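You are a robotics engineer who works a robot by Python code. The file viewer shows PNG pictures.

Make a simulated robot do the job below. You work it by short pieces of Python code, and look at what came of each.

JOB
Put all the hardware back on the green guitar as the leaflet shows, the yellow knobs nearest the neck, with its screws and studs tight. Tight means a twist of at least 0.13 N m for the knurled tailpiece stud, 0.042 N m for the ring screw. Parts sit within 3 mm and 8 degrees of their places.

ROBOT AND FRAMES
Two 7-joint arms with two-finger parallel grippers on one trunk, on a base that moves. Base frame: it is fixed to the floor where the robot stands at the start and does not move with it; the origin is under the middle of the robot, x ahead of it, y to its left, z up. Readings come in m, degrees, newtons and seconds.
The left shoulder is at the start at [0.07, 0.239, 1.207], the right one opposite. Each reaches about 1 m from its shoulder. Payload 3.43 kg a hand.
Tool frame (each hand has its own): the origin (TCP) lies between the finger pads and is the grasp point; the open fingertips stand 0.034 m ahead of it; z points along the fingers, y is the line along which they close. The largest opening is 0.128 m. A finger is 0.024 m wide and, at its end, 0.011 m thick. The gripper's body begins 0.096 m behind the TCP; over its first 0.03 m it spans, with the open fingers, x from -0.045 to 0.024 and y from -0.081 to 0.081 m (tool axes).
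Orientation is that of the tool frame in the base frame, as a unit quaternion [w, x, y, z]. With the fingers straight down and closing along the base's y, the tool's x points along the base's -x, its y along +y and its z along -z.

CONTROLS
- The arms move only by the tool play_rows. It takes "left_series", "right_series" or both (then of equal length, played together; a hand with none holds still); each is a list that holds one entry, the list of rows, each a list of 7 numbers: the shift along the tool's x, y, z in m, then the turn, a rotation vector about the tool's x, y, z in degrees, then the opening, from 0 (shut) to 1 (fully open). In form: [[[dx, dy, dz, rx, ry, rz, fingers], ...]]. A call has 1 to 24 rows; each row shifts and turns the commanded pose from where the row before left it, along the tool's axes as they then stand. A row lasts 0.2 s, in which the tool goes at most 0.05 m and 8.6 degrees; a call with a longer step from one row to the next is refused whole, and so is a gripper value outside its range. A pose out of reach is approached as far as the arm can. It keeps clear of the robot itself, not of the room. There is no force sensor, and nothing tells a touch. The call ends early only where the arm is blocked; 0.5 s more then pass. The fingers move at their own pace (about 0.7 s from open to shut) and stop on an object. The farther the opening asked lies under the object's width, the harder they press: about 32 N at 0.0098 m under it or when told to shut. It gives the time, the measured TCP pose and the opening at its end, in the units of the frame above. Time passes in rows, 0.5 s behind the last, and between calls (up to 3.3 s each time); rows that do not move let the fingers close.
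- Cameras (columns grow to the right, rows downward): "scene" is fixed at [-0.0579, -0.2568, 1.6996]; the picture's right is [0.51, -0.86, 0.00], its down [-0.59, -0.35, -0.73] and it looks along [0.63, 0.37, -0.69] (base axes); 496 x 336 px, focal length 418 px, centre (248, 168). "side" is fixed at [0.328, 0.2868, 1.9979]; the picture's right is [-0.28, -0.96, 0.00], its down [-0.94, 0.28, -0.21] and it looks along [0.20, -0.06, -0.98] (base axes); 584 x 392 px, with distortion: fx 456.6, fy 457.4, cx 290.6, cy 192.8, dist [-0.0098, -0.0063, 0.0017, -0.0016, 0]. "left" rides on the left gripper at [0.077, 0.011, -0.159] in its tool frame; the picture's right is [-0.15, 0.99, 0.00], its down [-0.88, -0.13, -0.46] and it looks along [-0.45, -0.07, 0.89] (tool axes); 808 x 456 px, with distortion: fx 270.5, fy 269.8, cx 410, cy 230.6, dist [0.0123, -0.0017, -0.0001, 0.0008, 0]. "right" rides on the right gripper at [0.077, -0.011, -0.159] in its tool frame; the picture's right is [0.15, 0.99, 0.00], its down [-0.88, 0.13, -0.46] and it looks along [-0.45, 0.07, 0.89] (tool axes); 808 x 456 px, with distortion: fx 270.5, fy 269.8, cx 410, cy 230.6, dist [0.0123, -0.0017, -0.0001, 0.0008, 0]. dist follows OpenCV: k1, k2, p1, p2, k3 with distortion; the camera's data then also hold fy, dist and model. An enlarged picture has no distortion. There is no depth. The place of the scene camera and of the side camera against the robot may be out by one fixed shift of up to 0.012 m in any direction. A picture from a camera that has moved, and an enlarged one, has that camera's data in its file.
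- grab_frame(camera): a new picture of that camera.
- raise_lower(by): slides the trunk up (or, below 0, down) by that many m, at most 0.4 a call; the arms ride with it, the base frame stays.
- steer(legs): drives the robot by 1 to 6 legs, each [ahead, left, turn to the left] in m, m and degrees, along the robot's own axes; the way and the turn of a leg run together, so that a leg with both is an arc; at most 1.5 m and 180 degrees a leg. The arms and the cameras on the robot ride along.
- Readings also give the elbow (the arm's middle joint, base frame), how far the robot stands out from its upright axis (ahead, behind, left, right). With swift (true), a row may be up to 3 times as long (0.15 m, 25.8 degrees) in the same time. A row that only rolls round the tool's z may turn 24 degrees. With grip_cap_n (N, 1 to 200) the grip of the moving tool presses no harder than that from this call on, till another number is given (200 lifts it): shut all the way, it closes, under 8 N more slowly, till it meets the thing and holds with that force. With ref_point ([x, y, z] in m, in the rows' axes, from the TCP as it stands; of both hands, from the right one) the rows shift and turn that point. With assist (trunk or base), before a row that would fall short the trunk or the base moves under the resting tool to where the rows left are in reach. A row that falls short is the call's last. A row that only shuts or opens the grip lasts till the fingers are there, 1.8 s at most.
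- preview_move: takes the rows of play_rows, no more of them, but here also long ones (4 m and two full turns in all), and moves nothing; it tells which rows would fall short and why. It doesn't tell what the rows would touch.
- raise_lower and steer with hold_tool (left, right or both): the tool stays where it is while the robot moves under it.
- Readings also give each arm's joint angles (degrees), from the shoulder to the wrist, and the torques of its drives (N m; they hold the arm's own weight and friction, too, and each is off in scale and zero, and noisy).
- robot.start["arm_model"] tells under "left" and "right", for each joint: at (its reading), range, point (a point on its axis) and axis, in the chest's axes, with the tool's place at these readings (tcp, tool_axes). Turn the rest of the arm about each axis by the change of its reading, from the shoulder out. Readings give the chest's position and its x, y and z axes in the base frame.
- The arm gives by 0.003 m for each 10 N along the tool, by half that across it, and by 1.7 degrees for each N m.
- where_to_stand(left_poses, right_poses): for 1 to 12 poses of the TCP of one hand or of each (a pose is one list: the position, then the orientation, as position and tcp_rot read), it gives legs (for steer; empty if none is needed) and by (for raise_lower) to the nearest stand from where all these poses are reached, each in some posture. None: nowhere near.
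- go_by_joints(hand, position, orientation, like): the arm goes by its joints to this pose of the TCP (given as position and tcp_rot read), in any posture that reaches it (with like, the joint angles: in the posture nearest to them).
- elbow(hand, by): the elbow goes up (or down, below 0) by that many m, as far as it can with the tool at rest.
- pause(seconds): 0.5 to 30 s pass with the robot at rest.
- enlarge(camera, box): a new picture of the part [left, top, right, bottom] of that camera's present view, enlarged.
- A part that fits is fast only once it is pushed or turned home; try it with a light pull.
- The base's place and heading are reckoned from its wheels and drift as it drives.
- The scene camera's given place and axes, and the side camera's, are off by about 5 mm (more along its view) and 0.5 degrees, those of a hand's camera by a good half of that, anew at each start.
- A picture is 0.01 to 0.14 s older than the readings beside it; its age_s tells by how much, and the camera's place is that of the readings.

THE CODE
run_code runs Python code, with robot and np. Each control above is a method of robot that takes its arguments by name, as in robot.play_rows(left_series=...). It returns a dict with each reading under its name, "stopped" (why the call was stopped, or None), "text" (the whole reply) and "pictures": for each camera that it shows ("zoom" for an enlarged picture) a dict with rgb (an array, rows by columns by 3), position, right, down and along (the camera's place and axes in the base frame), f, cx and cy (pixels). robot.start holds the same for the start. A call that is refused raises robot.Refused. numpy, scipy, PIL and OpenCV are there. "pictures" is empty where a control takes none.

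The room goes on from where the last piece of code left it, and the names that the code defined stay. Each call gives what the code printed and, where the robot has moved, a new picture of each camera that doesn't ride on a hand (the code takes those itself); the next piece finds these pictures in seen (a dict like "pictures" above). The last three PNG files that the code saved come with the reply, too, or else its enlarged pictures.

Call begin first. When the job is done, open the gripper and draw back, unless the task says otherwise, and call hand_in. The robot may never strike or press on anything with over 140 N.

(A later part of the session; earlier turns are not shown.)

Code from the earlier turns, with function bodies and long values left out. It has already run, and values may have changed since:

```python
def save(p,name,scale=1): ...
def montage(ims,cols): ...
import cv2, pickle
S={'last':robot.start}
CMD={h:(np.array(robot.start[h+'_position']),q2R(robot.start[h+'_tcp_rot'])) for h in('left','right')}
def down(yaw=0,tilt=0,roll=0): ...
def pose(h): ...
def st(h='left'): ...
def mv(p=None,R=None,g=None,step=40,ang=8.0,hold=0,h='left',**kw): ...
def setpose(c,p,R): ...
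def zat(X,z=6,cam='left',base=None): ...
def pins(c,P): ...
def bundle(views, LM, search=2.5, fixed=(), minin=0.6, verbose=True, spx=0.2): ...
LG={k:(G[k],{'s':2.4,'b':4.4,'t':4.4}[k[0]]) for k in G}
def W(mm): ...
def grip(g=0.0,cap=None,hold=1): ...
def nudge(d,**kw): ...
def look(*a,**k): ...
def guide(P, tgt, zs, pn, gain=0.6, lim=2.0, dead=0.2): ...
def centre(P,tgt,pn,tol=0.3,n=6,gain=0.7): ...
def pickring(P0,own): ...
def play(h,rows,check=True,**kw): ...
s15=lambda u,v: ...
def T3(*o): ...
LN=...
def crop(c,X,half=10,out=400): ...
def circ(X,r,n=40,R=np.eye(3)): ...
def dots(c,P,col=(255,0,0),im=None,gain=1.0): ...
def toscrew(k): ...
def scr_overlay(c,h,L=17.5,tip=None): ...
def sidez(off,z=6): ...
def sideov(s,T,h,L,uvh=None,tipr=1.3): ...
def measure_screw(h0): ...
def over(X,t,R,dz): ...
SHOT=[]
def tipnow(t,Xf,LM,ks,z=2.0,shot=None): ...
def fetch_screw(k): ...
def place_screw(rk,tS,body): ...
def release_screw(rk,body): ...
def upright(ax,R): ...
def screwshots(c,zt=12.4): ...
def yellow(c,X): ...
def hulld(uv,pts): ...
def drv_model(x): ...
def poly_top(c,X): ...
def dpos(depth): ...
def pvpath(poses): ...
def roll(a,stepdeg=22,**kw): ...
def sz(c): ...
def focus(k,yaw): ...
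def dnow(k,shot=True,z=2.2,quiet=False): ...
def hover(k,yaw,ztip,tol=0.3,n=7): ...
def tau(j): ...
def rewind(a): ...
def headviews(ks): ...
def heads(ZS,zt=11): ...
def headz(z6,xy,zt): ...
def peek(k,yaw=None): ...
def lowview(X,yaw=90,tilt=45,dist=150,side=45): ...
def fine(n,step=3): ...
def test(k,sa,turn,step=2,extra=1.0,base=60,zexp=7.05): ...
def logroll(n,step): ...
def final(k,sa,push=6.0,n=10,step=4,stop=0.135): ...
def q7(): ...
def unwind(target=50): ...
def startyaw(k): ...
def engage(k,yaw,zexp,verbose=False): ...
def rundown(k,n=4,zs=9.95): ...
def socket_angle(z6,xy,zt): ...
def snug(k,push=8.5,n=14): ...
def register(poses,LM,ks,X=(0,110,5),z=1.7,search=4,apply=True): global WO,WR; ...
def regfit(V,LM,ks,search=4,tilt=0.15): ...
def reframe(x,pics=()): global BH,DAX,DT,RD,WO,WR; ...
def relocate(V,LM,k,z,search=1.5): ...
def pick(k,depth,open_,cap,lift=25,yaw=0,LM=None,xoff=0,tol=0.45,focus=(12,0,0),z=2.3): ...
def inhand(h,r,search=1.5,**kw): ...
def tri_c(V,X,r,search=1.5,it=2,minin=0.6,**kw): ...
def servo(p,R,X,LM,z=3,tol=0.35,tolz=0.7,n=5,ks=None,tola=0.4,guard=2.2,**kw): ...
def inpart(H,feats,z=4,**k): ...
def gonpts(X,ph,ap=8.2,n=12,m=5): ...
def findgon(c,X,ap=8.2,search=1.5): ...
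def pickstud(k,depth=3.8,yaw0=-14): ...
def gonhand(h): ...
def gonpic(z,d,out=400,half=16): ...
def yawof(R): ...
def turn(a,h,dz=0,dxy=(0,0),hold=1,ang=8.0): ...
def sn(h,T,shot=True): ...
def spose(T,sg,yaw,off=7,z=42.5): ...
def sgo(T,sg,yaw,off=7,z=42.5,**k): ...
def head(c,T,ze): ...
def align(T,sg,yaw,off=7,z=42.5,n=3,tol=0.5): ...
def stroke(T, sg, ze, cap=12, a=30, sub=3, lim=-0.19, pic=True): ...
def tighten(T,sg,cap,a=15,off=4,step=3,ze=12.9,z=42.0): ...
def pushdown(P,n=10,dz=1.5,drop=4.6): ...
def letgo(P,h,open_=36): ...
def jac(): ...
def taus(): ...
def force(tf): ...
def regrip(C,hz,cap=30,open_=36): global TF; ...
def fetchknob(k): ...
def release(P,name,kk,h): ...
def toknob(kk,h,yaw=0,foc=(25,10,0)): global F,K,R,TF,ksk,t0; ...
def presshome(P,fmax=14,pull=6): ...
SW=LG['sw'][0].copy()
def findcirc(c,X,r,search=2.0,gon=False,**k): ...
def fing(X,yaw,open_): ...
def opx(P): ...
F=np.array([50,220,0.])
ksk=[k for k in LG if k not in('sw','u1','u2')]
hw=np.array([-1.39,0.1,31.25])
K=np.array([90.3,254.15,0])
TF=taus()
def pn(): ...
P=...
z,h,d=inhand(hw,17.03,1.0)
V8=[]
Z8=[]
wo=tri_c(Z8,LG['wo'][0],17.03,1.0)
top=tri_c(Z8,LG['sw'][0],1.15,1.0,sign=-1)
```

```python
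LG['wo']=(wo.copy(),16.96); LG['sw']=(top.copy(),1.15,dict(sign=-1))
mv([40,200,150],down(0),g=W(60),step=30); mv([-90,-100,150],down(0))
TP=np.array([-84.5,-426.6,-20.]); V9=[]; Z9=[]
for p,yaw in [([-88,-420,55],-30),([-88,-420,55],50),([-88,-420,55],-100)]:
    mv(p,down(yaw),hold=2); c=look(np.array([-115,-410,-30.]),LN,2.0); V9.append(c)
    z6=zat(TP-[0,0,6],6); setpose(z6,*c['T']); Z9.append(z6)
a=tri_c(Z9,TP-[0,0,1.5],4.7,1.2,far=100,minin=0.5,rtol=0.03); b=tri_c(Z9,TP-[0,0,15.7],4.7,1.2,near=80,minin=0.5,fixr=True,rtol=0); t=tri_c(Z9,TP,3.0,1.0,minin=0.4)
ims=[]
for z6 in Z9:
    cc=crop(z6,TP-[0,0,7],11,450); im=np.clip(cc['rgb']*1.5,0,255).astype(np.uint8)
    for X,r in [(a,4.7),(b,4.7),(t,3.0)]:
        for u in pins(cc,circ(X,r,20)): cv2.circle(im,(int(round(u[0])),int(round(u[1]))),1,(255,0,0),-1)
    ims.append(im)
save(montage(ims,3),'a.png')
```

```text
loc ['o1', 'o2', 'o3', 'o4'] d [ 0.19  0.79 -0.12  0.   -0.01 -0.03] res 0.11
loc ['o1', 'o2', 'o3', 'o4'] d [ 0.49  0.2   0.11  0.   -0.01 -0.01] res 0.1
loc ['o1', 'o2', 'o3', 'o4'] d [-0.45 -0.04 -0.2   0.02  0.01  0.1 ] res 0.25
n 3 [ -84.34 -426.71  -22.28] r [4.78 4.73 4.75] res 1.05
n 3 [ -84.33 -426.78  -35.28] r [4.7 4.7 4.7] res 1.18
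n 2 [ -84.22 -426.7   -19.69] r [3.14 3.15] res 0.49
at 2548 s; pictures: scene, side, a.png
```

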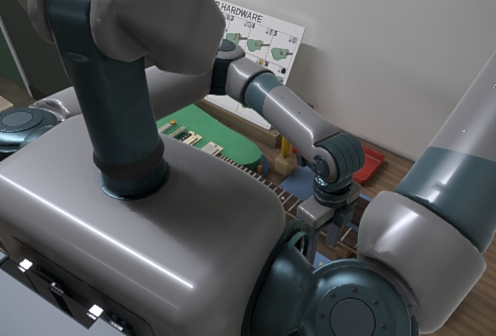

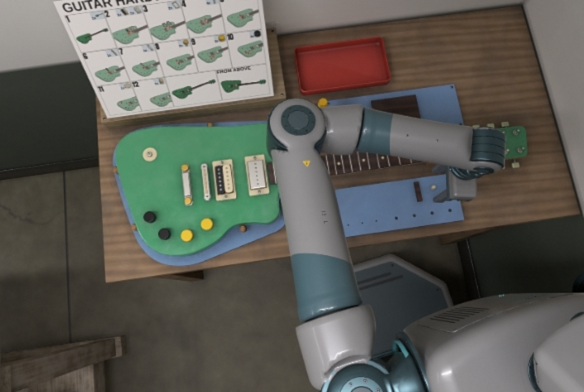

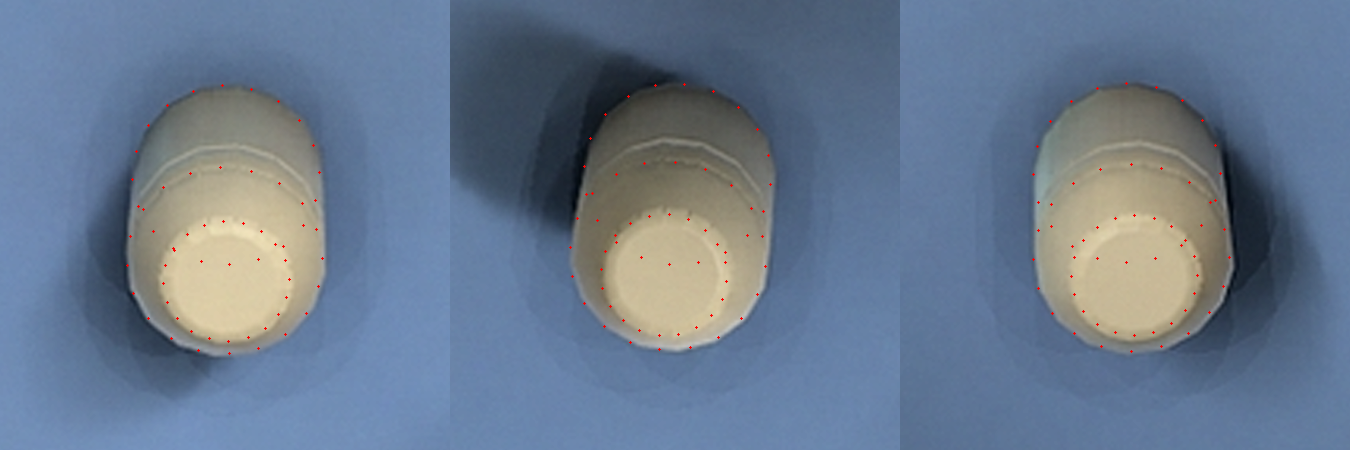

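```python
LN['tip']=(a.copy(),4.75,dict(far=100,rtol=0.03))
mv([-88,-424,60],down(-30),g=W(20),hold=1)
ht=pick('tip',10.3,20,25,yaw=-30,focus=(-25,5,0),z=2.2,tol=0.4)
def tiphand(h):
    p,R=pose('left'); z=zat(p+R@h,6); p,R=z['T']; X=p+R@h
    da=findcirc(z,X,4.75,1.0,far=55,fixr=True,rtol=0); db=findcirc(z,X+R@[0,0,13.2],4.72,1.5,near=55,fixr=True,rtol=0); dt=findcirc(z,X-R@[0,0,2.6],3.14,1.0,fixr=True,rtol=0,minsc=1.5)
    o=[None if d is None else R.T@(d['C']-p) for d in (da,db,dt)]
    print([None if d is None else (q.round(2),round(d['inl'],2)) for q,d in zip(o,(da,db,dt))])
    cc=crop(z,X+R@[0,0,5],11,450); im=np.clip(cc['rgb']*1.6,0,255).astype(np.uint8)
    for dz,r in [(0,4.75),(13.2,4.72),(-2.6,3.14)]:
        for u in pins(cc,circ(X+R@[0,0,dz],r,20)): cv2.circle(im,(int(round(u[0])),int(round(u[1]))),1,(255,0,0),-1)
    return o,im
ht[1]=0.13; o,im=tiphand(ht); save(im,'a.png'); st()
```

```text
servo 4 [-1.32 -0.78  0.83] [ 0.23  0.14 -0.36] 9.23
servo 4 [-0.34  0.52  0.21] [-0.14 -0.2   0.16] 9.15
servo 3 [-2.31 -0.42 -0.39] [-0.12 -0.16  0.09] 9.06
servo 3 [-0.03  0.27 -0.34] [-0.17 -0.23  0.07] 9.64
h [ 0.11 -0.03 23.36] ['o3', 'o4', 'tip']
w 8.4
[(array([ 0.06,  0.08, 23.36]), np.float64(0.81)), (array([-0.1 , -0.03, 36.56]), np.float64(0.67)), (array([ 0.01,  0.02, 20.76]), np.float64(0.56))]
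l pos [ -82.4 -427.    44.2] err [ 2.  -0.2 -1.2] [-0.02 -0.11  0.08] w 8.4 q [ 77   0 -94 113  77 -92  75] tau [22.66, -2.26, 9.6, 1.58, 0.18, -0.05, -0.01]
at 2557 s; pictures: scene, side, a.png
```

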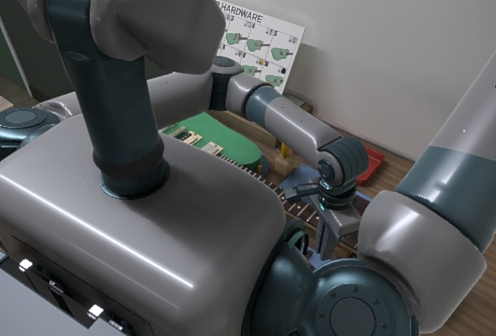

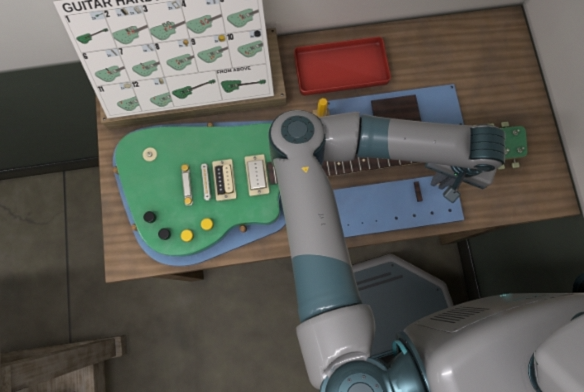

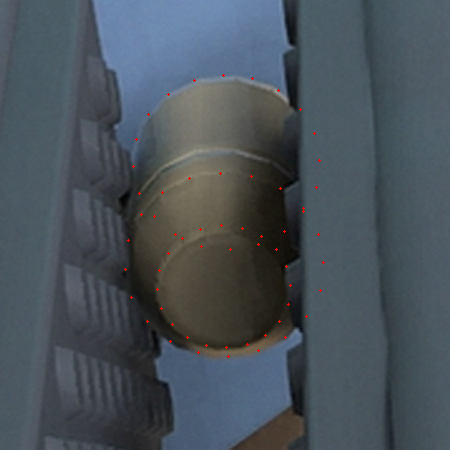

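```python
hb=np.array([-0.05,0.05,36.7]); R=down(-30); K=np.array([top[0],top[1],0]); F=np.array([55,225,0.])
LG['wo']=(wo.copy(),16.96,dict(near=42,fixr=True,rtol=0))
ksk=[k for k in LG if k not in('sw','u1','u2','wo')]
mv([-85,-420,165],down(-15),step=25); mv([-60,-100,165],down(-15)); mv([60,220,140],R); mv(over(K,hb,R,55),R,hold=1,step=25)
c=servo(over(K,hb,R,42),R,F,LG,1.6,tol=0.8,n=3,step=15,ks=ksk); print(c['nm'])
def near_meas(c):
    z=zat(K+[0,0,14],6); setpose(z,*c['T']); dl=findcirc(z,[K[0],K[1],20.1],1.15,1.0,sign=-1); dw=findcirc(z,wo,16.96,1.2,near=42,fixr=True,rtol=0)
    print('lever',None if dl is None else (dl['C'].round(2),dl['inl']),'washer',None if dw is None else (dw['C'].round(2),dw['inl'])); return z,dl,dw
z,dl,dw=near_meas(c); save(z['rgb'],'b.png'); o,im=tiphand(ht)
c=servo(over(K,hb,R,23.5),R,F,LG,1.6,tol=0.4,tolz=0.8,n=5,step=5,ks=ksk); print(c['nm'])
z,dl2,dw2=near_meas(c); save(z['rgb'],'a.png')
```

```text
servo 12 [-0.95  3.52 -4.61] [-0.12 -0.13  0.33] 9.44
servo 13 [0.15 0.64 0.6 ] [-0.14 -0.05 -0.15] 9.64
['pm0', 'pm2', 'pm5', 'z0', 'z1', 'z2', 'z3', 'z4', 'z5', 'd0', 's4', 'g1', 'g2']
lever (array([ 90.21, 254.3 ,  20.1 ]), np.float64(0.7916666666666666)) washer (array([ 89.9 , 254.24,   2.32]), np.float64(1.0))
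[(array([ 0.38, -0.42, 23.36]), np.float64(0.5)), (array([-0.06,  0.07, 36.56]), np.float64(0.77)), (array([-0.06,  0.09, 20.76]), np.float64(0.52))]
servo 11 [1.26 0.45 2.44] [-0.14 -0.03 -0.18] 9.37
servo 11 [-0.15 -0.15  0.59] [-0.12 -0.04 -0.12] 9.44
['pm0', 'pm2', 'pm5', 'z0', 'z1', 'z2', 'z3', 'z4', 'z5', 'g1', 'g2']
lever None washer (array([ 89.83, 254.26,   2.32]), np.float64(1.0))
at 2569 s; pictures: scene, side, b.png, a.png
```

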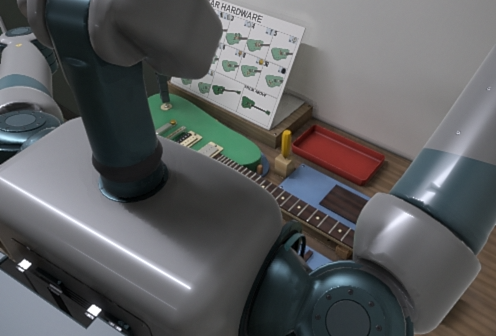

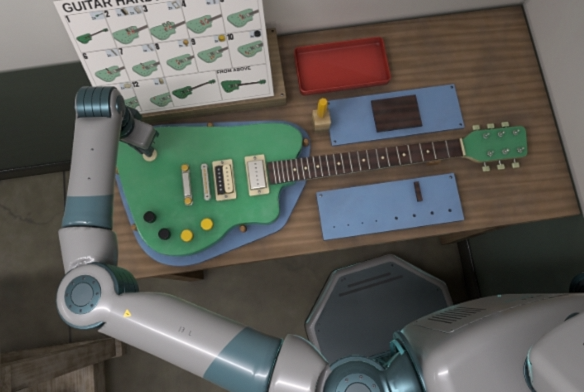

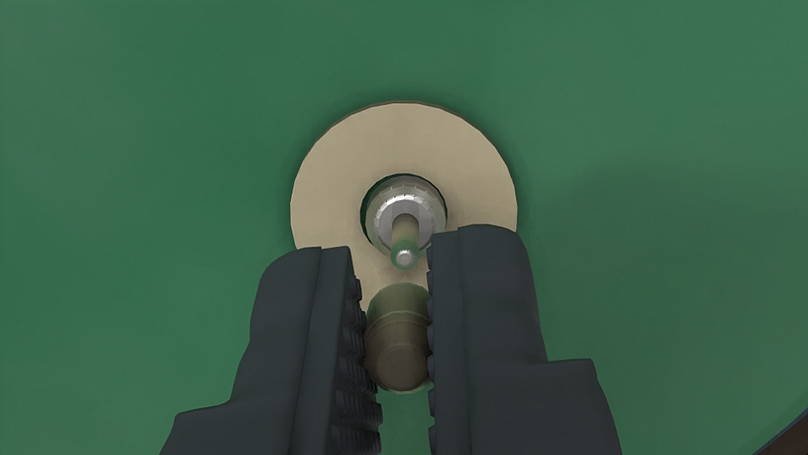

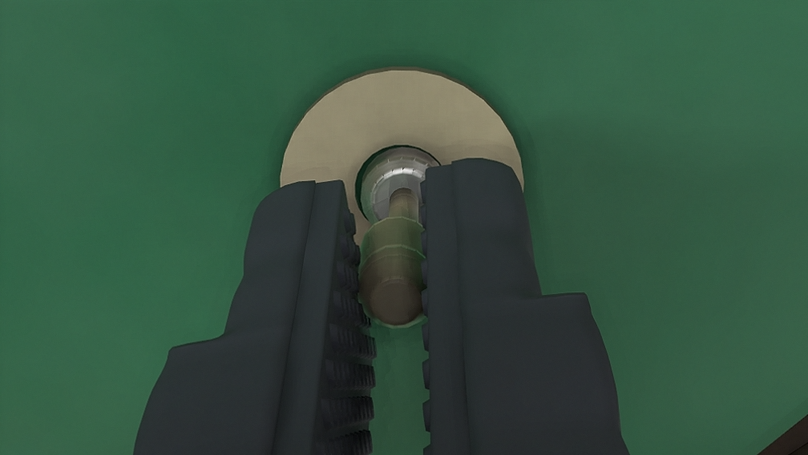

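```python
K=np.array([90.2,254.3,0]); SHOT.clear(); TF=taus()
def pn():
    c,P=tipnow(hb,F,LG,ksk,1.6,shot=(hb-[0,0,3],13)); print('   F',force(TF).round(1)); return c,P
c,P=pn(); c,P=centre(P,K,pn,tol=0.35,n=4,gain=0.5)
c,P=guide(P,K,[22.3,21,19.8,18.5,17],pn,lim=1.5,gain=0.4)
o,im=tiphand(ht); save(montage(SHOT[-6:],6),'a.png'); save(im,'b.png')
```

```text
n 11 tip [ 89.91 253.66  24.09] cmd-true [ 0.2  0.2 -0.6] tau [21.91, 5.42, 9.44, 0.8, 0.14, 0.12, 0.01]
   F [-0. -0. -0.]
n 11 tip [ 89.59 253.39  23.75] cmd-true [ 0.6  0.7 -0.3] tau [22.39, 4.91, 9.38, 0.61, 0.08, 0.04, -0.05]
   F [ 0.1 -0.1 -0.3]
n 11 tip [ 89.79 254.06  23.48] cmd-true [0.7 0.5 0. ] tau [21.96, 4.47, 9.38, 0.34, 0.08, 0.1, -0.08]
   F [-0.3 -0.1  0.3]
n 11 tip [ 90.56 253.85  23.69] cmd-true [ 0.2  0.9 -0.2] tau [22.88, 4.52, 9.41, 0.3, 0.04, -0.06, -0.07]
   F [ 0.2 -0.3 -0.7]
n 11 tip [ 90.23 253.68  23.25] cmd-true [0.3 1.3 0.3] tau [21.91, 5.33, 9.36, 0.75, 0.14, 0.09, -0.04]
   F [ 0.1 -0.   0.1]
n 11 tip [ 90.32 254.27  22.67] cmd-true [ 0.2  0.9 -0.1] tau [21.92, 4.51, 9.23, 0.48, 0.02, 0.09, -0.02]
   F [-0.3 -0.2  0.6]
n 11 tip [ 90.33 253.37  20.96] cmd-true [0.2 1.8 0.3] tau [22.05, 4.48, 9.28, 0.23, 0.02, 0.13, -0.05]
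   F [-0.5 -0.3  0.5]
n 11 tip [ 90.57 254.19  19.5 ] cmd-true [-0.   1.4  0.6] tau [22.03, 4.63, 9.32, 0.55, -0.01, 0.13, -0.02]
   F [-0.4 -0.2  0.4]
n 11 tip [ 90.74 254.65  18.65] cmd-true [-0.4  0.9  0.1] tau [21.95, 4.57, 9.37, 0.28, 0.11, 0.14, -0.07]
   F [-0.4 -0.1  0.4]
n 11 tip [ 90.41 253.32  17.03] cmd-true [-0.2  2.1  0.2] tau [21.72, 5.36, 9.18, 0.97, 0.26, 0.05, -0.01]
   F [0.4 0.3 0.3]
[(array([-0.03,  0.09, 23.36]), np.float64(0.9)), (array([-0.18, -0.11, 36.56]), np.float64(0.6)), (array([-0.09,  0.05, 20.76]), np.float64(0.56))]
at 2574 s; pictures: scene, side, a.png, b.png
```

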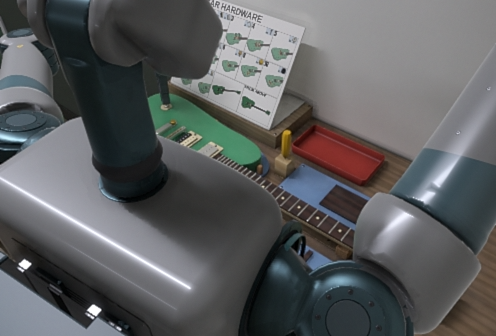

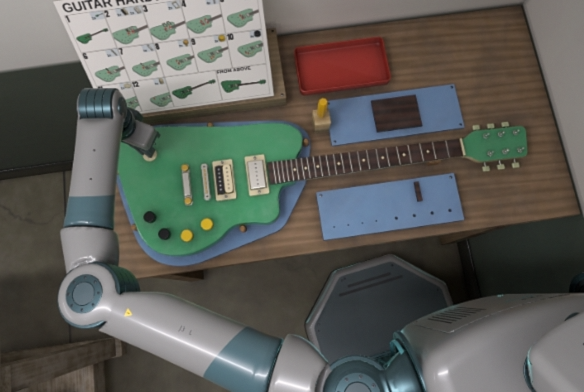

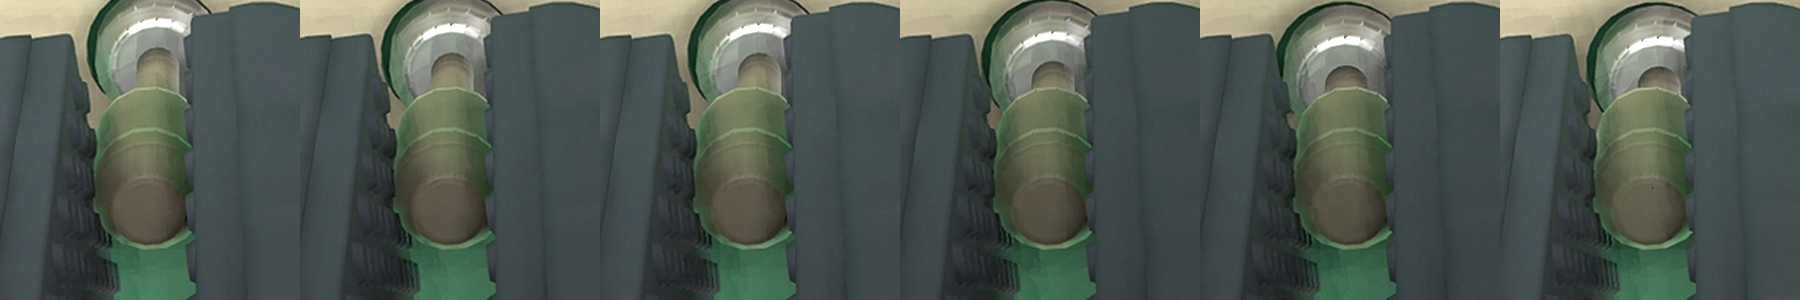

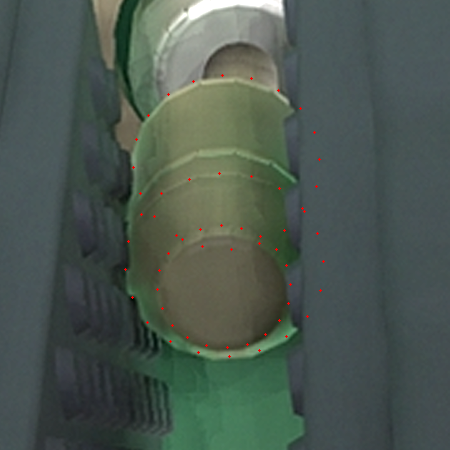

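```python
SHOT.clear(); c,P,ok=presshome(P,fmax=13,pull=5)
o,im=tiphand(ht); save(montage(SHOT[::3],6),'a.png'); save(im,'b.png')
```

```text
n 11 tip [ 90.56 253.88  15.52] cmd-true [-0.4  1.8  0.2] tau [21.97, 4.86, 9.34, 0.48, -0.01, 0.11, -0.02]
   F [-0.3 -0.3  0.3]
n 11 tip [ 90.5  254.35  14.47] cmd-true [-0.4  1.5 -0.2] tau [22.0, 4.86, 9.48, 0.51, 0.15, 0.0, -0.07]
   F [ 0.2  0.  -0.2]
n 10 tip [ 90.14 254.12  13.82] cmd-true [-0.1  1.7 -1.1] tau [21.76, 5.81, 9.26, 0.61, 0.12, 0.01, -0.06]
   F [ 0.4 -0.3  0.1]
n 10 tip [ 90.04 253.96  12.35] cmd-true [-0.   1.9 -1.1] tau [21.43, 6.13, 8.93, 0.79, 0.06, -0.12, -0.01]
   F [ 0.9 -0.5  0.5]
n 10 tip [ 90.16 254.48  10.56] cmd-true [-0.2  1.4 -0.8] tau [21.7, 5.44, 9.0, 0.11, -0.13, -0.03, -0.08]
   F [ 0.1 -1.1  0.7]
n 10 tip [ 90.07 254.39   9.18] cmd-true [-0.   1.6 -0.9] tau [20.93, 6.32, 8.65, 0.59, -0.01, -0.13, -0.02]
   F [ 0.8 -0.8  1.3]
n 10 tip [ 90.18 254.41   8.84] cmd-true [-0.2  1.5 -2.1] tau [19.41, 5.13, 7.7, -0.12, -0.2, 0.02, -0.07]
   F [-0.2 -1.2  4.7]
n 10 tip [ 90.43 254.59   8.83] cmd-true [-0.4  1.3 -3.6] tau [18.17, 4.79, 6.78, -0.22, -0.25, 0.13, -0.08]
   F [-0.7 -1.3  7.5]
n 10 tip [ 90.49 254.59   8.92] cmd-true [-0.4  1.2 -5.2] tau [15.36, 4.85, 5.4, 0.3, 0.11, -0.07, -0.01]
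   F [ 0.5 -0.3 11.1]
n 10 tip [ 90.48 254.64   8.91] cmd-true [-0.4  1.1 -6.7] tau [13.93, 2.93, 4.47, 0.21, 0.19, 0.21, 0.0]
   F [-0.7  0.5 14.7]
n 10 tip [ 90.47 254.37   8.62] cmd-true [-0.5  1.3 -1.8] tau [19.72, 6.07, 7.38, 0.49, -0.03, -0.29, -0.01]
   F [ 1.3 -1.   3.9]
n 10 tip [ 90.62 254.37   8.96] cmd-true [-0.7  1.3 -1.1] tau [20.22, 7.32, 8.11, -0.65, -0.45, -0.19, -0.1]
   F [ 0.5 -2.8  2.6]
n 10 tip [ 90.68 254.36   9.15] cmd-true [-0.8  1.3 -0.3] tau [21.81, 6.41, 8.32, -0.32, -0.62, -0.21, 0.01]
   F [ 0.3 -2.8  1.3]
n 10 tip [ 90.78 254.1    9.56] cmd-true [-0.8  1.5  0.3] tau [22.17, 8.33, 8.59, -0.43, -0.79, -0.33, -0.09]
   F [ 0.9 -3.9 -0.1]
n 10 tip [ 90.73 254.11   9.84] cmd-true [-0.7  1.5  1. ] tau [21.45, 8.07, 8.78, -0.08, -0.43, -0.68, -0.02]
   F [ 2.4 -2.9 -0.7]
n 10 tip [ 90.7  254.01   9.6 ] cmd-true [-0.7  1.7  2.2] tau [23.07, 8.52, 9.2, 0.17, -0.28, -1.0, 0.01]
   F [ 3.8 -2.7 -3.5]
n 10 tip [ 90.67 254.06   9.67] cmd-true [-0.7  1.6  3.2] tau [24.05, 8.95, 9.76, 0.29, -0.29, -1.06, 0.0]
   F [ 4.1 -2.8 -5.4]
held 0.76
n 10 tip [ 90.4  254.59   8.63] cmd-true [-0.5  1.1 -0.3] tau [20.45, 6.68, 8.29, 0.51, -0.08, -0.29, -0.02]
   F [ 1.4 -1.2  1.8]
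[(array([-0.08,  0.06, 23.36]), np.float64(0.88)), (array([ 0.15, -0.17, 36.56]), np.float64(0.6)), (array([-0.09, -0.01, 20.76]), np.float64(0.62))]
at 2584 s; pictures: scene, side, a.png, b.png
```

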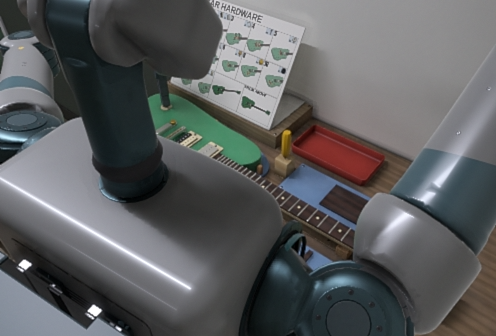

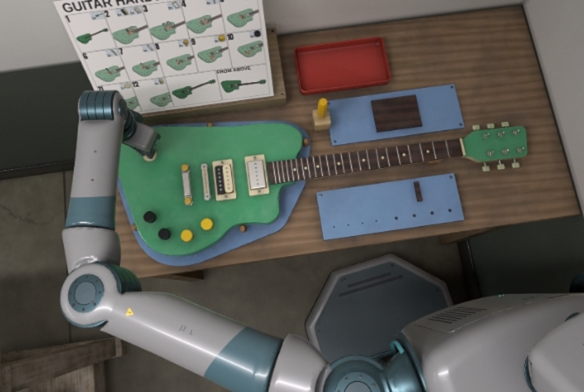

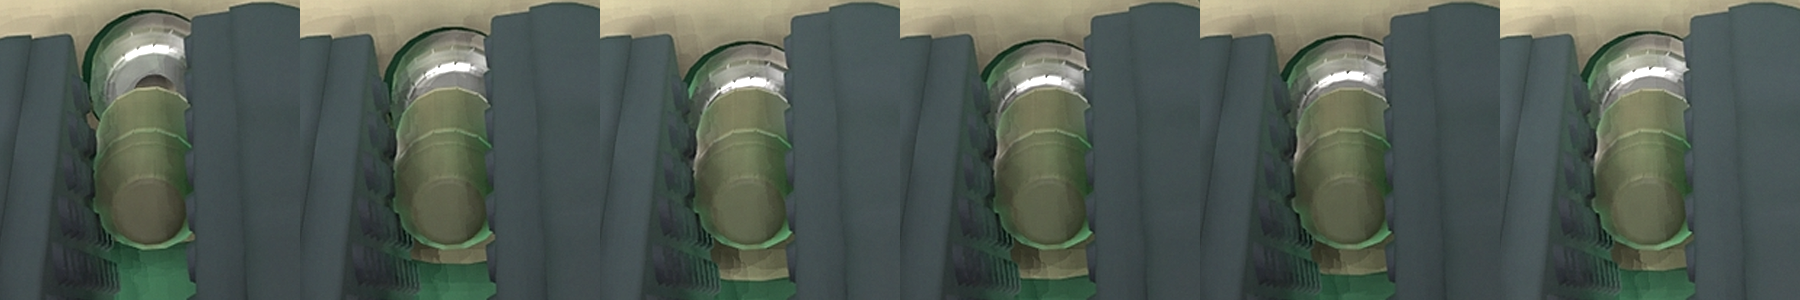

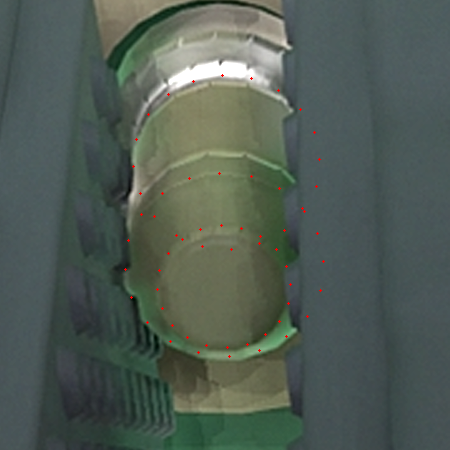

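```python
SHOT.clear()
for i in range(4):
    f=force(TF); nudge([*np.clip(f[:2]*0.1,-0.3,0.3),-1.7],step=3); c,P=pn()
    if force(TF)[2]>15: break
play('left',[[0,0,0,0,0,0,0.]]*4)
nudge([0,0,force(TF)[2]/3.3],step=2); c,P=pn()
grip(W(16)); c,P=pn(); o,im=tiphand(ht)
c,P=centre(P,K,pn,tol=0.3,n=4,gain=0.5); TF=taus()
o,im=tiphand(ht)
grip(0,25); c,P=pn(); z0=P[2]
for i in range(6):
    f=force(TF); nudge([*np.clip(f[:2]*0.12,-0.4,0.4),0.8]); c,P=pn()
    if P[2]-z0>1.6 or force(TF)[2]<-6.5: break
o,im=tiphand(ht); save(montage(SHOT[-6:],6),'a.png'); save(im,'b.png')
```

```text
n 10 tip [ 90.25 254.42   8.35] cmd-true [-0.1  1.1 -1.7] tau [18.67, 4.92, 6.25, -0.31, -0.11, -0.04, -0.08]
   F [ 0.1 -1.2  7.5]
n 10 tip [ 90.34 254.56   8.44] cmd-true [-0.2  0.9 -3.5] tau [16.51, 5.43, 5.89, 0.49, 0.09, -0.14, -0.01]
   F [ 0.9 -0.4  9.1]
n 10 tip [ 90.41 254.54   8.46] cmd-true [-0.1  0.9 -5.2] tau [15.18, 4.11, 5.14, -0.21, -0.11, 0.24, -0.08]
   F [-1.  -0.7 12.7]
n 10 tip [ 90.72 254.59   8.44] cmd-true [-0.5  0.8 -6.9] tau [14.17, 3.51, 4.47, -0.2, -0.1, 0.37, -0.08]
   F [-1.5 -0.5 15. ]
n 10 tip [ 90.87 254.44   8.64] cmd-true [-0.7  1.  -2.6] tau [18.1, 5.42, 6.61, 0.46, 0.06, -0.14, -0.01]
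   F [ 0.8 -0.5  6.8]
w 16.5
n 10 tip [ 90.97 254.39   5.22] cmd-true [-0.8  0.9  0.8] tau [22.93, 4.92, 9.31, 0.6, 0.08, 0.0, -0.03]
   F [ 0.2 -0.2 -0.7]
[(array([-1.26, -0.33, 23.37]), np.float64(0.54)), (array([ 0.15, -0.32, 36.56]), np.float64(0.81)), (array([-1.41, -0.31, 20.77]), np.float64(0.35))]
n 10 tip [ 90.07 254.12   5.44] cmd-true [-0.3  1.2  0.6] tau [22.8, 5.92, 9.48, 0.86, 0.08, -0.07, 0.0]
   F [ 0.7 -0.4 -1.3]
[None, (array([-0.42,  0.39, 36.56]), np.float64(0.73)), (array([ 0.92, -0.59, 20.76]), np.float64(0.44))]
w 8.7
n 10 tip [ 90.34 254.7    5.65] cmd-true [-0.6  0.5  0.4] tau [20.63, 6.01, 8.65, 1.0, 0.25, -0.23, 0.02]
   F [0.8 0.4 2.5]
n 10 tip [ 90.34 254.68   5.6 ] cmd-true [-0.5  0.6  1.2] tau [22.1, 6.46, 8.86, 1.04, 0.3, -0.59, 0.0]
   F [2.1 0.2 0.1]
n 10 tip [ 90.35 254.69   5.57] cmd-true [-0.2  0.6  2. ] tau [24.19, 6.74, 10.03, 0.02, -0.21, -0.26, -0.08]
   F [ 0.3 -1.4 -2.3]
n 10 tip [ 90.37 254.75   5.8 ] cmd-true [-0.2  0.4  2.6] tau [24.57, 5.53, 10.06, 1.21, 0.24, -0.17, 0.0]
   F [ 0.5  0.6 -2.5]
n 10 tip [ 91.01 254.27   8.63] cmd-true [-0.9  1.   0.6] tau [22.35, 4.44, 9.27, 0.26, 0.08, 0.3, -0.07]
   F [-1.6  0.2  2. ]
[None, (array([ 1.44,  0.09, 36.56]), np.float64(0.6)), (array([ 0.5 , -1.39, 20.76]), np.float64(0.38))]
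at 2594 s; pictures: scene, side, a.png, b.png
```

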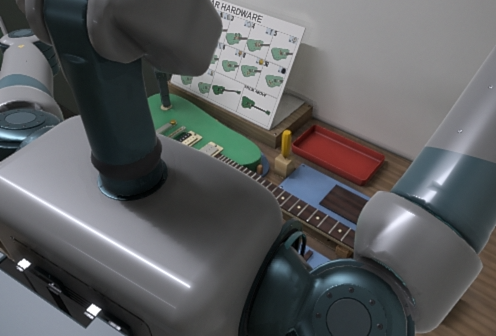

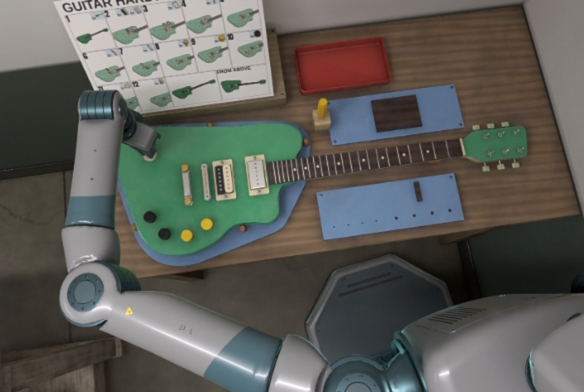

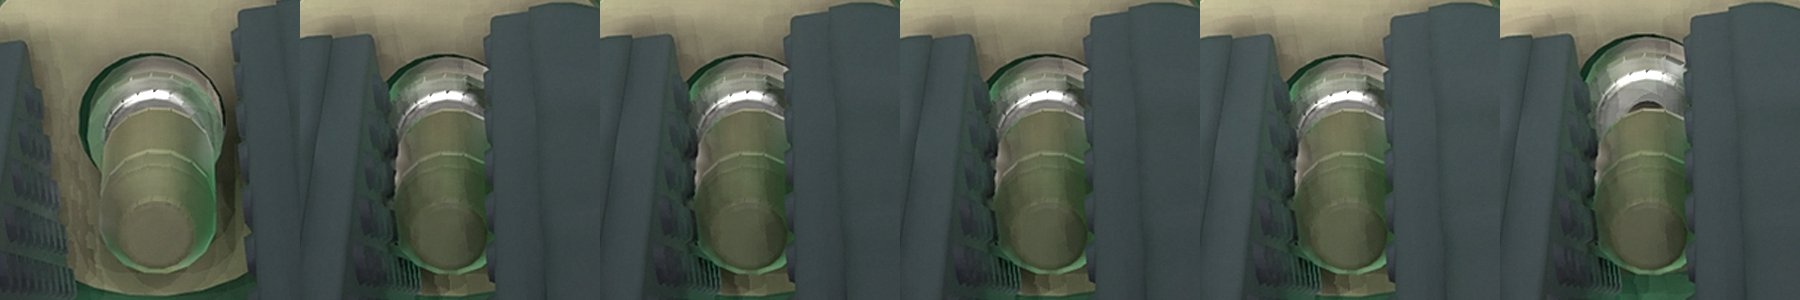

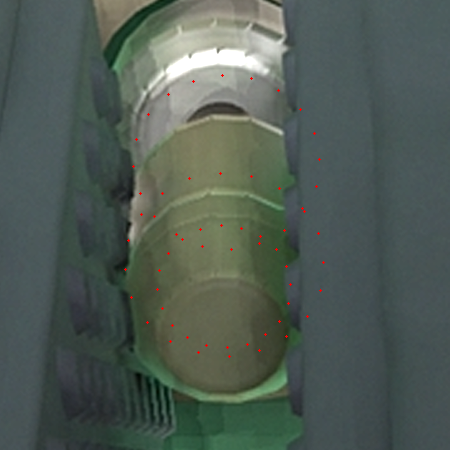

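```python
SHOT.clear()
for i in range(7):
    f=force(TF); e=K[:2]-P[:2]
    nudge([*(e*0.3 if f[2]<4 else np.clip(f[:2]*0.08,-0.3,0.3)),-1.3],step=3); c,P=pn()
    if force(TF)[2]>8: break
nudge([0,0,2.5],step=2); c,P=pn()
grip(W(17)); nudge([0,0,24],step=4)
def presstop(K,ztop,fmax=24,R=R):
    global TF
    c=servo(K+[0,0,ztop+34+6]-R@[0,0.13,0],R,F,LG,1.6,tol=0.8,n=2,step=10,ks=ksk)
    grip(0.0,30)
    c=servo(K+[0,0,ztop+34+2.5]-R@[0,0.13,0],R,F,LG,1.6,tol=0.6,tolz=1,n=3,step=3,ks=ksk); TF=taus()
    for i in range(12):
        f=force(TF); nudge([*(np.clip(f[:2]*0.06,-0.3,0.3) if f[2]>4 else (0,0)),-1.5],step=3); c=look(F,LG,1.6,ksk,quiet=True); f=force(TF)
        print('tips z %.2f'%(c['T'][0][2]-33.85),c['T'][0][:2].round(1),'c-t',(CMD['left'][0]-c['T'][0]).round(1),'F',f.round(1))
        if f[2]>fmax or (CMD['left'][0]-c['T'][0])[2]<-10: break
    play('left',[[0,0,0,0,0,0,0.]]*4); nudge([0,0,10],step=2); nudge([0,0,10],step=5); return c
c=presstop(K,25.5)
grip(W(30)); c=look(F,LG,1.6,ksk); z=zat(K+[0,0,14],6); setpose(z,*c['T']); save(z['rgb'],'a.png')
```

```text
n 10 tip [ 90.73 254.24   6.78] cmd-true [-0.8  1.   1.1] tau [21.99, 5.88, 9.3, 0.89, 0.02, 0.15, 0.01]
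   F [-0.8 -0.   1.4]
n 10 tip [ 90.6  254.74   6.24] cmd-true [-0.8  0.5  0.4] tau [22.09, 5.15, 9.42, 0.25, 0.04, 0.21, -0.08]
   F [-1.3 -0.1  1.6]
n 10 tip [ 90.67 254.06   5.19] cmd-true [-1.   1.   0.1] tau [21.52, 4.87, 8.77, 0.96, 0.12, 0.1, 0.0]
   F [-0.7  0.5  2.7]
n 10 tip [ 90.47 253.72   4.91] cmd-true [-0.8  1.5 -0.9] tau [19.18, 5.09, 7.73, 0.6, 0.25, 0.02, -0.05]
   F [-0.3  0.5  5.9]
n 10 tip [ 90.41 253.62   4.69] cmd-true [-0.8  1.6 -2. ] tau [17.95, 4.64, 6.86, 0.61, 0.26, 0.06, -0.07]
   F [-0.5  0.7  8.4]
n 10 tip [ 90.18 253.58   4.98] cmd-true [-0.6  1.7  0.2] tau [21.15, 5.53, 8.37, 0.92, 0.26, -0.19, -0.01]
   F [0.6 0.5 2.7]
w 17.7
servo 11 [-0.83 -1.05 -0.11] [-0.28 -0.14 -0.1 ] 9.29
servo 11 [ 0.13 -0.72 -0.2 ] [-0.28 -0.13 -0.11] 9.38
w 0.0
servo 11 [ 0.47 -0.18 -0.08] [-0.33 -0.02 -0.13] 9.32
tips z 26.19 [ 90.8 253.1] c-t [-0.7  1.1  0.5] F [0.6 0.2 0.1]
tips z 26.32 [ 90.8 253.2] c-t [-0.7  1.  -1.2] F [-0.6  0.8  2.8]
tips z 26.19 [ 90.7 253. ] c-t [-0.6  1.2 -2.5] F [0.5 0.7 4.6]
tips z 26.16 [ 90.8 253.2] c-t [-0.7  1.  -4. ] F [-1.3  0.1  7.8]
tips z 26.21 [ 90.7 253.3] c-t [-0.6  0.9 -5.6] F [ 0.2 -0.6 10.4]
tips z 26.25 [ 90.4 253.2] c-t [-0.3  1.  -7.1] F [ 0.8 -0.4 13.6]
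tips z 26.10 [ 90.8 253.2] c-t [-0.7  0.9 -8.4] F [-1.7 -0.1 16.1]
tips z 26.05 [ 90.6 253. ] c-t [-0.6  1.2 -9.9] F [-1.3  0.4 19.5]
tips z 25.90 [ 90.7 252.8] c-t [ -0.8   1.4 -11.3] F [-1.8  1.4 21.9]
w 29.8
loc ['pm0', 'pm2', 'pm5', 'z0', 'z1', 'z2', 'z3', 'z4', 'z5', 'd0', 'g1', 'g2'] d [ 0.58  1.   -0.24 -0.04  0.01  0.05] res 0.7
at 2611 s; pictures: scene, side, a.png
```

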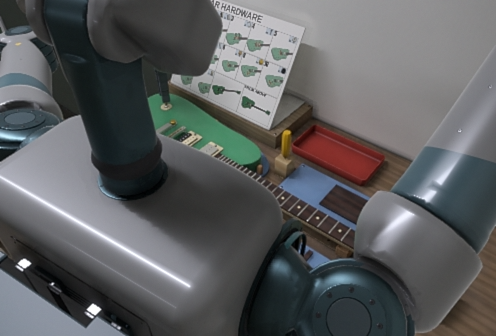

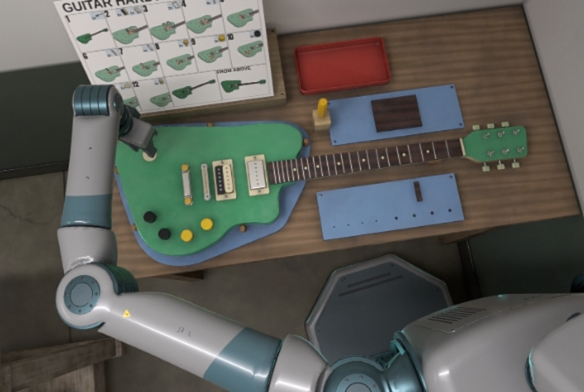

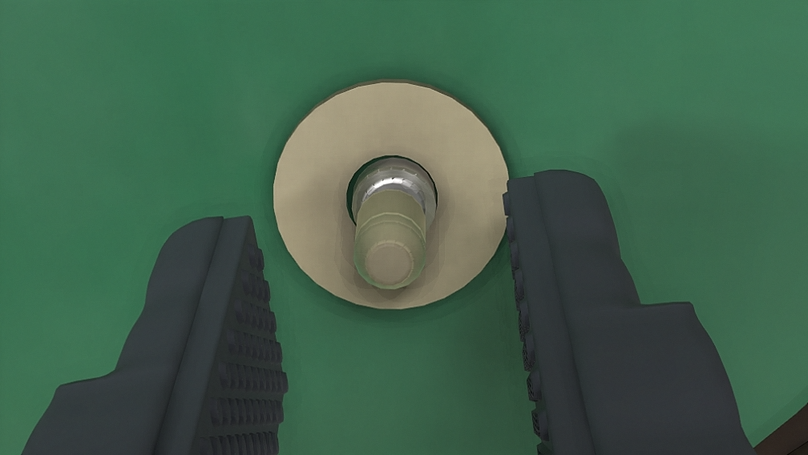

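```python
def tipworld():
    c=look(F,LG,1.6,ksk,quiet=True); z=zat(K+[0,0,18],6); setpose(z,*c['T'])
    db=findcirc(z,[K[0],K[1],10.2],4.72,2.2,near=55,fixr=True,rtol=0,minsc=1.5); dt=findcirc(z,[K[0],K[1],23.6],4.75,2.2,far=60,fixr=True,rtol=0,minsc=1.5)
    print('TCP',c['T'][0].round(2),'c-t',(CMD['left'][0]-c['T'][0]).round(1),'bottom',None if db is None else (db['C'][:2].round(2),round(db['inl'],2)),'shoulder',None if dt is None else (dt['C'][:2].round(2),round(dt['inl'],2)),'F',force(TF).round(1),'w',round(S['last']['left_gripper_width']*1000,1))
    SHOT.append(np.clip(crop(z,K+[0,0,16],13,300)['rgb']*1.5,0,255).astype(np.uint8)); return c
SHOT.clear(); grip(W(16))
c=servo(K+[0,0,26+34+3]-R@[0,0.13,0],R,F,LG,1.6,tol=0.8,n=2,step=10,ks=ksk)
c=servo(K+[0,0,48.5]-R@[0,0.13,0],R,F,LG,1.6,tol=0.3,tolz=1,n=5,step=3,ks=ksk); TF=taus(); tipworld()
grip(0,2.5,hold=4); tipworld()
for i in range(3):
    nudge([0,0,1.6],step=1); tipworld()
grip(W(16),30); tipworld()
save(montage(SHOT,6),'a.png')
```

```text
w 16.0
servo 11 [-0.7   0.89 -1.13] [-0.15  0.14 -0.11] 9.18
servo 11 [ 0.87 -0.19  0.2 ] [-0.17  0.13 -0.1 ] 9.38
servo 10 [ 1.9  -0.04  0.14] [-0.16  0.14 -0.14] 9.25
servo 10 [ 0.48 -0.76  0.61] [-0.15  0.11 -0.13] 9.37
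servo 10 [-0.43 -0.87  0.43] [-0.13  0.1  -0.14] 9.2
servo 10 [-0.52 -0.8   0.31] [-0.13  0.12 -0.12] 9.33
servo 10 [-0.3  -0.14 -0.42] [-0.17  0.12 -0.11] 9.23
TCP [ 89.83 254.05  48.08] c-t [0.3 0.1 0.4] bottom (array([ 89.25, 255.4 ]), np.float64(0.69)) shoulder (array([ 90.22, 254.01]), np.float64(0.94)) F [-0. -0. -0.] w 16.0
w 9.1
TCP [ 90.36 253.54  48.42] c-t [-0.2  0.6  0.1] bottom (array([ 89.32, 255.33]), np.float64(0.67)) shoulder (array([ 90.2 , 253.93]), np.float64(0.85)) F [ 2.5 -0.3  1.3] w 9.1
TCP [ 90.23 253.6   48.42] c-t [-0.1  0.6  1.7] bottom (array([ 89.27, 255.31]), np.float64(0.75)) shoulder (array([ 90.15, 253.94]), np.float64(0.96)) F [ 2.5 -0.3 -1.2] w 9.1
TCP [ 89.86 253.87  48.63] c-t [0.3 0.3 3.1] bottom (array([ 89.24, 255.43]), np.float64(0.65)) shoulder (array([ 90.02, 254.03]), np.float64(0.85)) F [ 2.9 -1.1 -3.3] w 9.2
TCP [ 89.66 254.29  49.46] c-t [ 0.5 -0.1  3.8] bottom (array([ 89.09, 255.42]), np.float64(0.71)) shoulder (array([ 90.05, 254.18]), np.float64(0.92)) F [ 0.4 -1.8 -5.3] w 9.0
w 16.1
TCP [ 89.68 254.59  52.01] c-t [ 0.5 -0.4  1.3] bottom (array([ 89.29, 255.48]), np.float64(0.77)) shoulder (array([ 90.22, 254.05]), np.float64(0.96)) F [ 0.4  0.2 -0.2] w 16.1
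at 2620 s; pictures: scene, side, a.png
```

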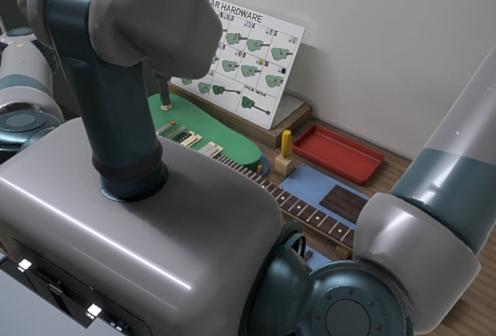

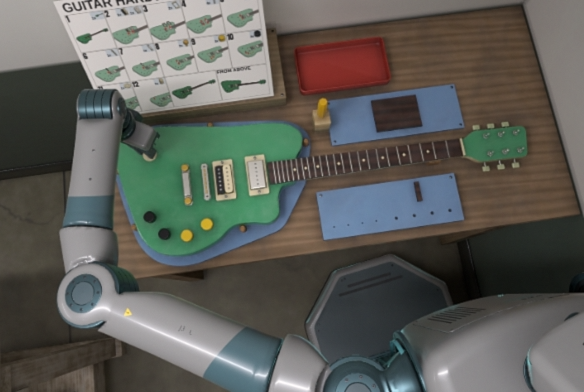

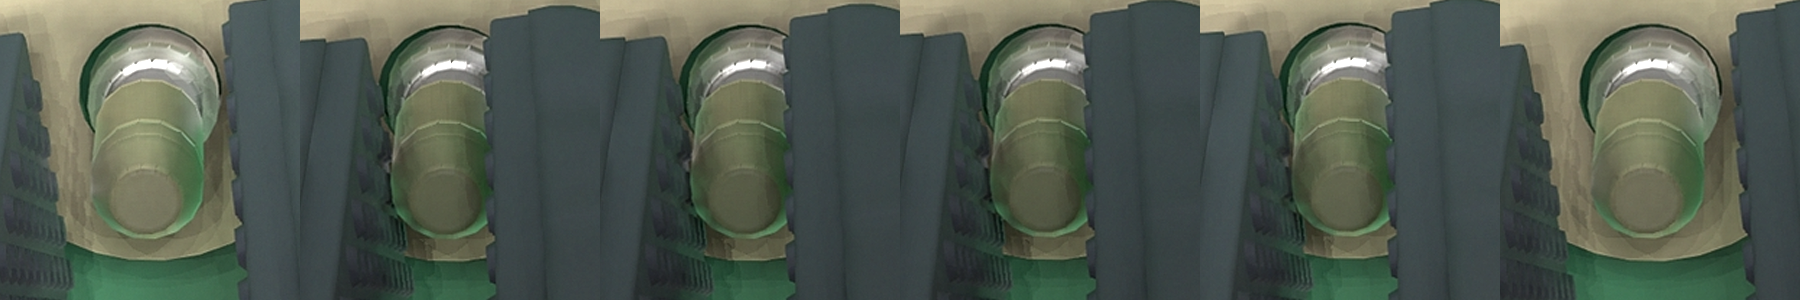

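```python
nudge([0,0,14],step=4)
c=presstop(K,26.0,fmax=15)
KT=K.copy()
mv([60,240,110],down(-60),g=W(10),step=25)
for name,yaw,foc in [('n2',-160,(20,-35,0)),('n1',-150,(30,-20,0)),('y2',-110,(30,0,0)),('y1',-110,(30,0,0))]:
    K=LG[name][0].copy(); K[2]=0; R=down(yaw); F=K+foc; ksk=[k for k in LG if k not in(name,'sw','u1','u2','wo')]
    mv(K+[0,0,85],R,g=W(10),hold=1,step=25); print(name)
    c=presstop(K,20.0,fmax=17,R=R); nudge([0,0,15],step=10)
save(c['rgb'],'a.png')
```

```text
servo 11 [ 0.24  1.   -0.24] [-0.2  -0.09 -0.13] 9.28
servo 11 [-0.23 -0.43 -0.44] [-0.11 -0.14 -0.13] 9.42
w 0.0
servo 11 [-0.79  0.28 -0.15] [-0.21 -0.07 -0.09] 9.29
servo 11 [-0.72  0.16 -0.38] [-0.22 -0.08 -0.1 ] 9.47
servo 11 [ 0.07 -0.05  0.25] [-0.18 -0.11 -0.11] 9.42
tips z 27.57 [ 90.5 254.6] c-t [-0.4 -0.5 -0.4] F [-0.5  0.   1.2]
tips z 26.37 [ 90.6 253.9] c-t [-0.5  0.3 -0.7] F [-0.7  0.2  2.3]
tips z 26.32 [ 90.5 253.8] c-t [-0.3  0.4 -2.2] F [0.5 0.5 3.8]
tips z 26.24 [ 90.4 253.7] c-t [-0.3  0.5 -3.6] F [0.3 0.5 5.8]
tips z 26.04 [ 90.5 253.4] c-t [-0.3  0.8 -4.9] F [0.1 0.7 9.4]
tips z 26.03 [ 90.7 253.6] c-t [-0.6  0.6 -6.4] F [-1.5  0.3 11.3]
tips z 26.09 [ 90.7 253.6] c-t [-0.6  0.6 -7.9] F [-1.4  1.1 15.1]
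n2
servo 10 [ 0.68 -1.69 -0.21] [-0.07  0.06 -0.13] 9.87
servo 10 [0.56 0.14 0.39] [-0.04 -0.03 -0.12] 10.27
w 0.0
servo 9 [-0.7   0.85  0.61] [-0.11 -0.03 -0.1 ] 9.84
servo 9 [ 0.    0.65 -0.03] [-0.13 -0.   -0.11] 9.94
servo 9 [-0.21 -0.12  0.48] [-0.11 -0.01 -0.1 ] 10.12
tips z 22.25 [-67.6 261.8] c-t [-0.7  0.4 -1.1] F [-0.8 -0.1  2.1]
tips z 20.68 [-68.1 261.7] c-t [-0.1  0.6 -1. ] F [-0.3 -0.1  1.6]
tips z 20.64 [-68.1 261.6] c-t [-0.1  0.7 -2.5] F [-1.4  0.5  4.4]
tips z 20.56 [-68.2 261.6] c-t [-0.1  0.7 -3.9] F [-1.9 -0.1  8.6]
tips z 20.87 [-68.4 261.7] c-t [-0.1  0.6 -5.7] F [-0.5  0.5 10.6]
tips z 20.66 [-68.3 261.5] c-t [-0.1  0.8 -7. ] F [-0.8  0.5 15.1]
tips z 20.58 [-68.4 261.5] c-t [-0.2  0.8 -8.4] F [-1.7  0.5 19.2]
n1
servo 9 [0.34 0.12 1.35] [-0.05 -0.04 -0.39] 9.4
servo 9 [ 1.18 -0.41 -0.06] [-0.1   0.01  0.08] 9.42
w 0.0
servo 9 [ 0.6  -0.25 -0.59] [-0.21  0.06  0.12] 9.44
servo 9 [ 0.1   0.81 -0.01] [-0.2   0.07  0.11] 9.81
servo 9 [ 0.03  0.19 -0.1 ] [-0.16  0.06  0.1 ] 9.54
tips z 20.95 [-112.3  230.9] c-t [-0.6  0.4  0.2] F [-0.3 -0.3  0.4]
tips z 20.13 [-112.7  230.8] c-t [-0.2  0.5 -0.5] F [ 0.3 -0.1  1. ]
tips z 20.69 [-113.2  230.7] c-t [ 0.3  0.7 -2.5] F [-0.4 -0.8  4.8]
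tips z 20.75 [-113.1  230.7] c-t [ 0.2  0.6 -4.1] F [-0.9 -0.8  7.8]
tips z 20.71 [-113.   230.6] c-t [ 0.   0.6 -5.6] F [-2.3  0.7 12.1]
tips z 20.69 [-113.   230.6] c-t [-0.1  0.7 -7. ] F [-2.1  0.3 15. ]
tips z 20.71 [-113.   230.7] c-t [-0.3  0.7 -8.6] F [-2.4  0.2 17. ]
y2
servo 10 [-0.89 -1.53 -0.81] [-0.18  0.02  0.11] 9.03
servo 9 [ 0.03  0.84 -0.3 ] [-0.21 -0.03  0.08] 9.42
w 0.0
servo 9 [0.12 0.85 1.36] [-0.21  0.    0.1 ] 9.02
servo 9 [-0.16 -0.64 -0.24] [-0.2  -0.01  0.13] 9.28
servo 9 [-0.13 -0.49 -0.49] [-0.2  -0.03  0.1 ] 9.21
tips z 20.85 [-124.5  179.2] c-t [ 0.2 -0.2  0.3] F [-0.5  0.2  1.1]
tips z 20.63 [-124.2  179.1] c-t [-0.1 -0.1 -1. ] F [-0.5  1.8  3.8]
tips z 20.78 [-124.1  179.2] c-t [-0.2 -0.2 -2.6] F [-0.7  0.2  5.6]
tips z 20.80 [-124.1  179.3] c-t [-0.3 -0.3 -4.1] F [-1.6  0.2 10.6]
tips z 20.81 [-124.   179.3] c-t [-0.4 -0.3 -5.7] F [-2.3 -0.1 13.4]
tips z 20.85 [-124.   179.3] c-t [-0.5 -0.3 -7.2] F [-0.6  0.9 14.9]
tips z 20.81 [-124.   179.3] c-t [-0.6 -0.2 -8.7] F [-2.4  0.4 19.8]
y1
servo 12 [1.7  1.78 0.68] [-0.37  0.04  0.12] 8.94
servo 12 [ 0.27 -0.68 -0.22] [0.28 0.   0.08] 8.74
w 0.0
servo 12 [ 0.03 -2.17 -0.73] [0.25 0.02 0.12] 8.79
servo 12 [-0.46  0.56 -0.16] [0.24 0.02 0.09] 9.27
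servo 12 [-0.32  0.59 -0.14] [0.25 0.01 0.12] 8.97
tips z 21.36 [-104.8  129.6] c-t [ 0.5  0.5 -0.2] F [-0.5  0.   0.9]
tips z 20.61 [-104.8  129.9] c-t [ 0.4  0.2 -1. ] F [-0.4 -0.4  1.8]
tips z 20.60 [-104.8  129.9] c-t [ 0.5  0.1 -2.5] F [-0.9 -0.8  5.6]
tips z 20.46 [-104.9  129.9] c-t [ 0.5  0.1 -3.8] F [-1.4 -0.8  8.6]
tips z 20.44 [-104.9  129.9] c-t [ 0.4  0.1 -5.3] F [-1.7 -0.7 10.7]
tips z 20.43 [-104.9  129.9] c-t [ 0.3  0.  -6.8] F [-2.3 -0.3 15.8]
tips z 20.46 [-104.8  129.8] c-t [ 0.1  0.  -8.3] F [-3.1  1.1 18. ]
at 2687 s; pictures: scene, side, a.png
```

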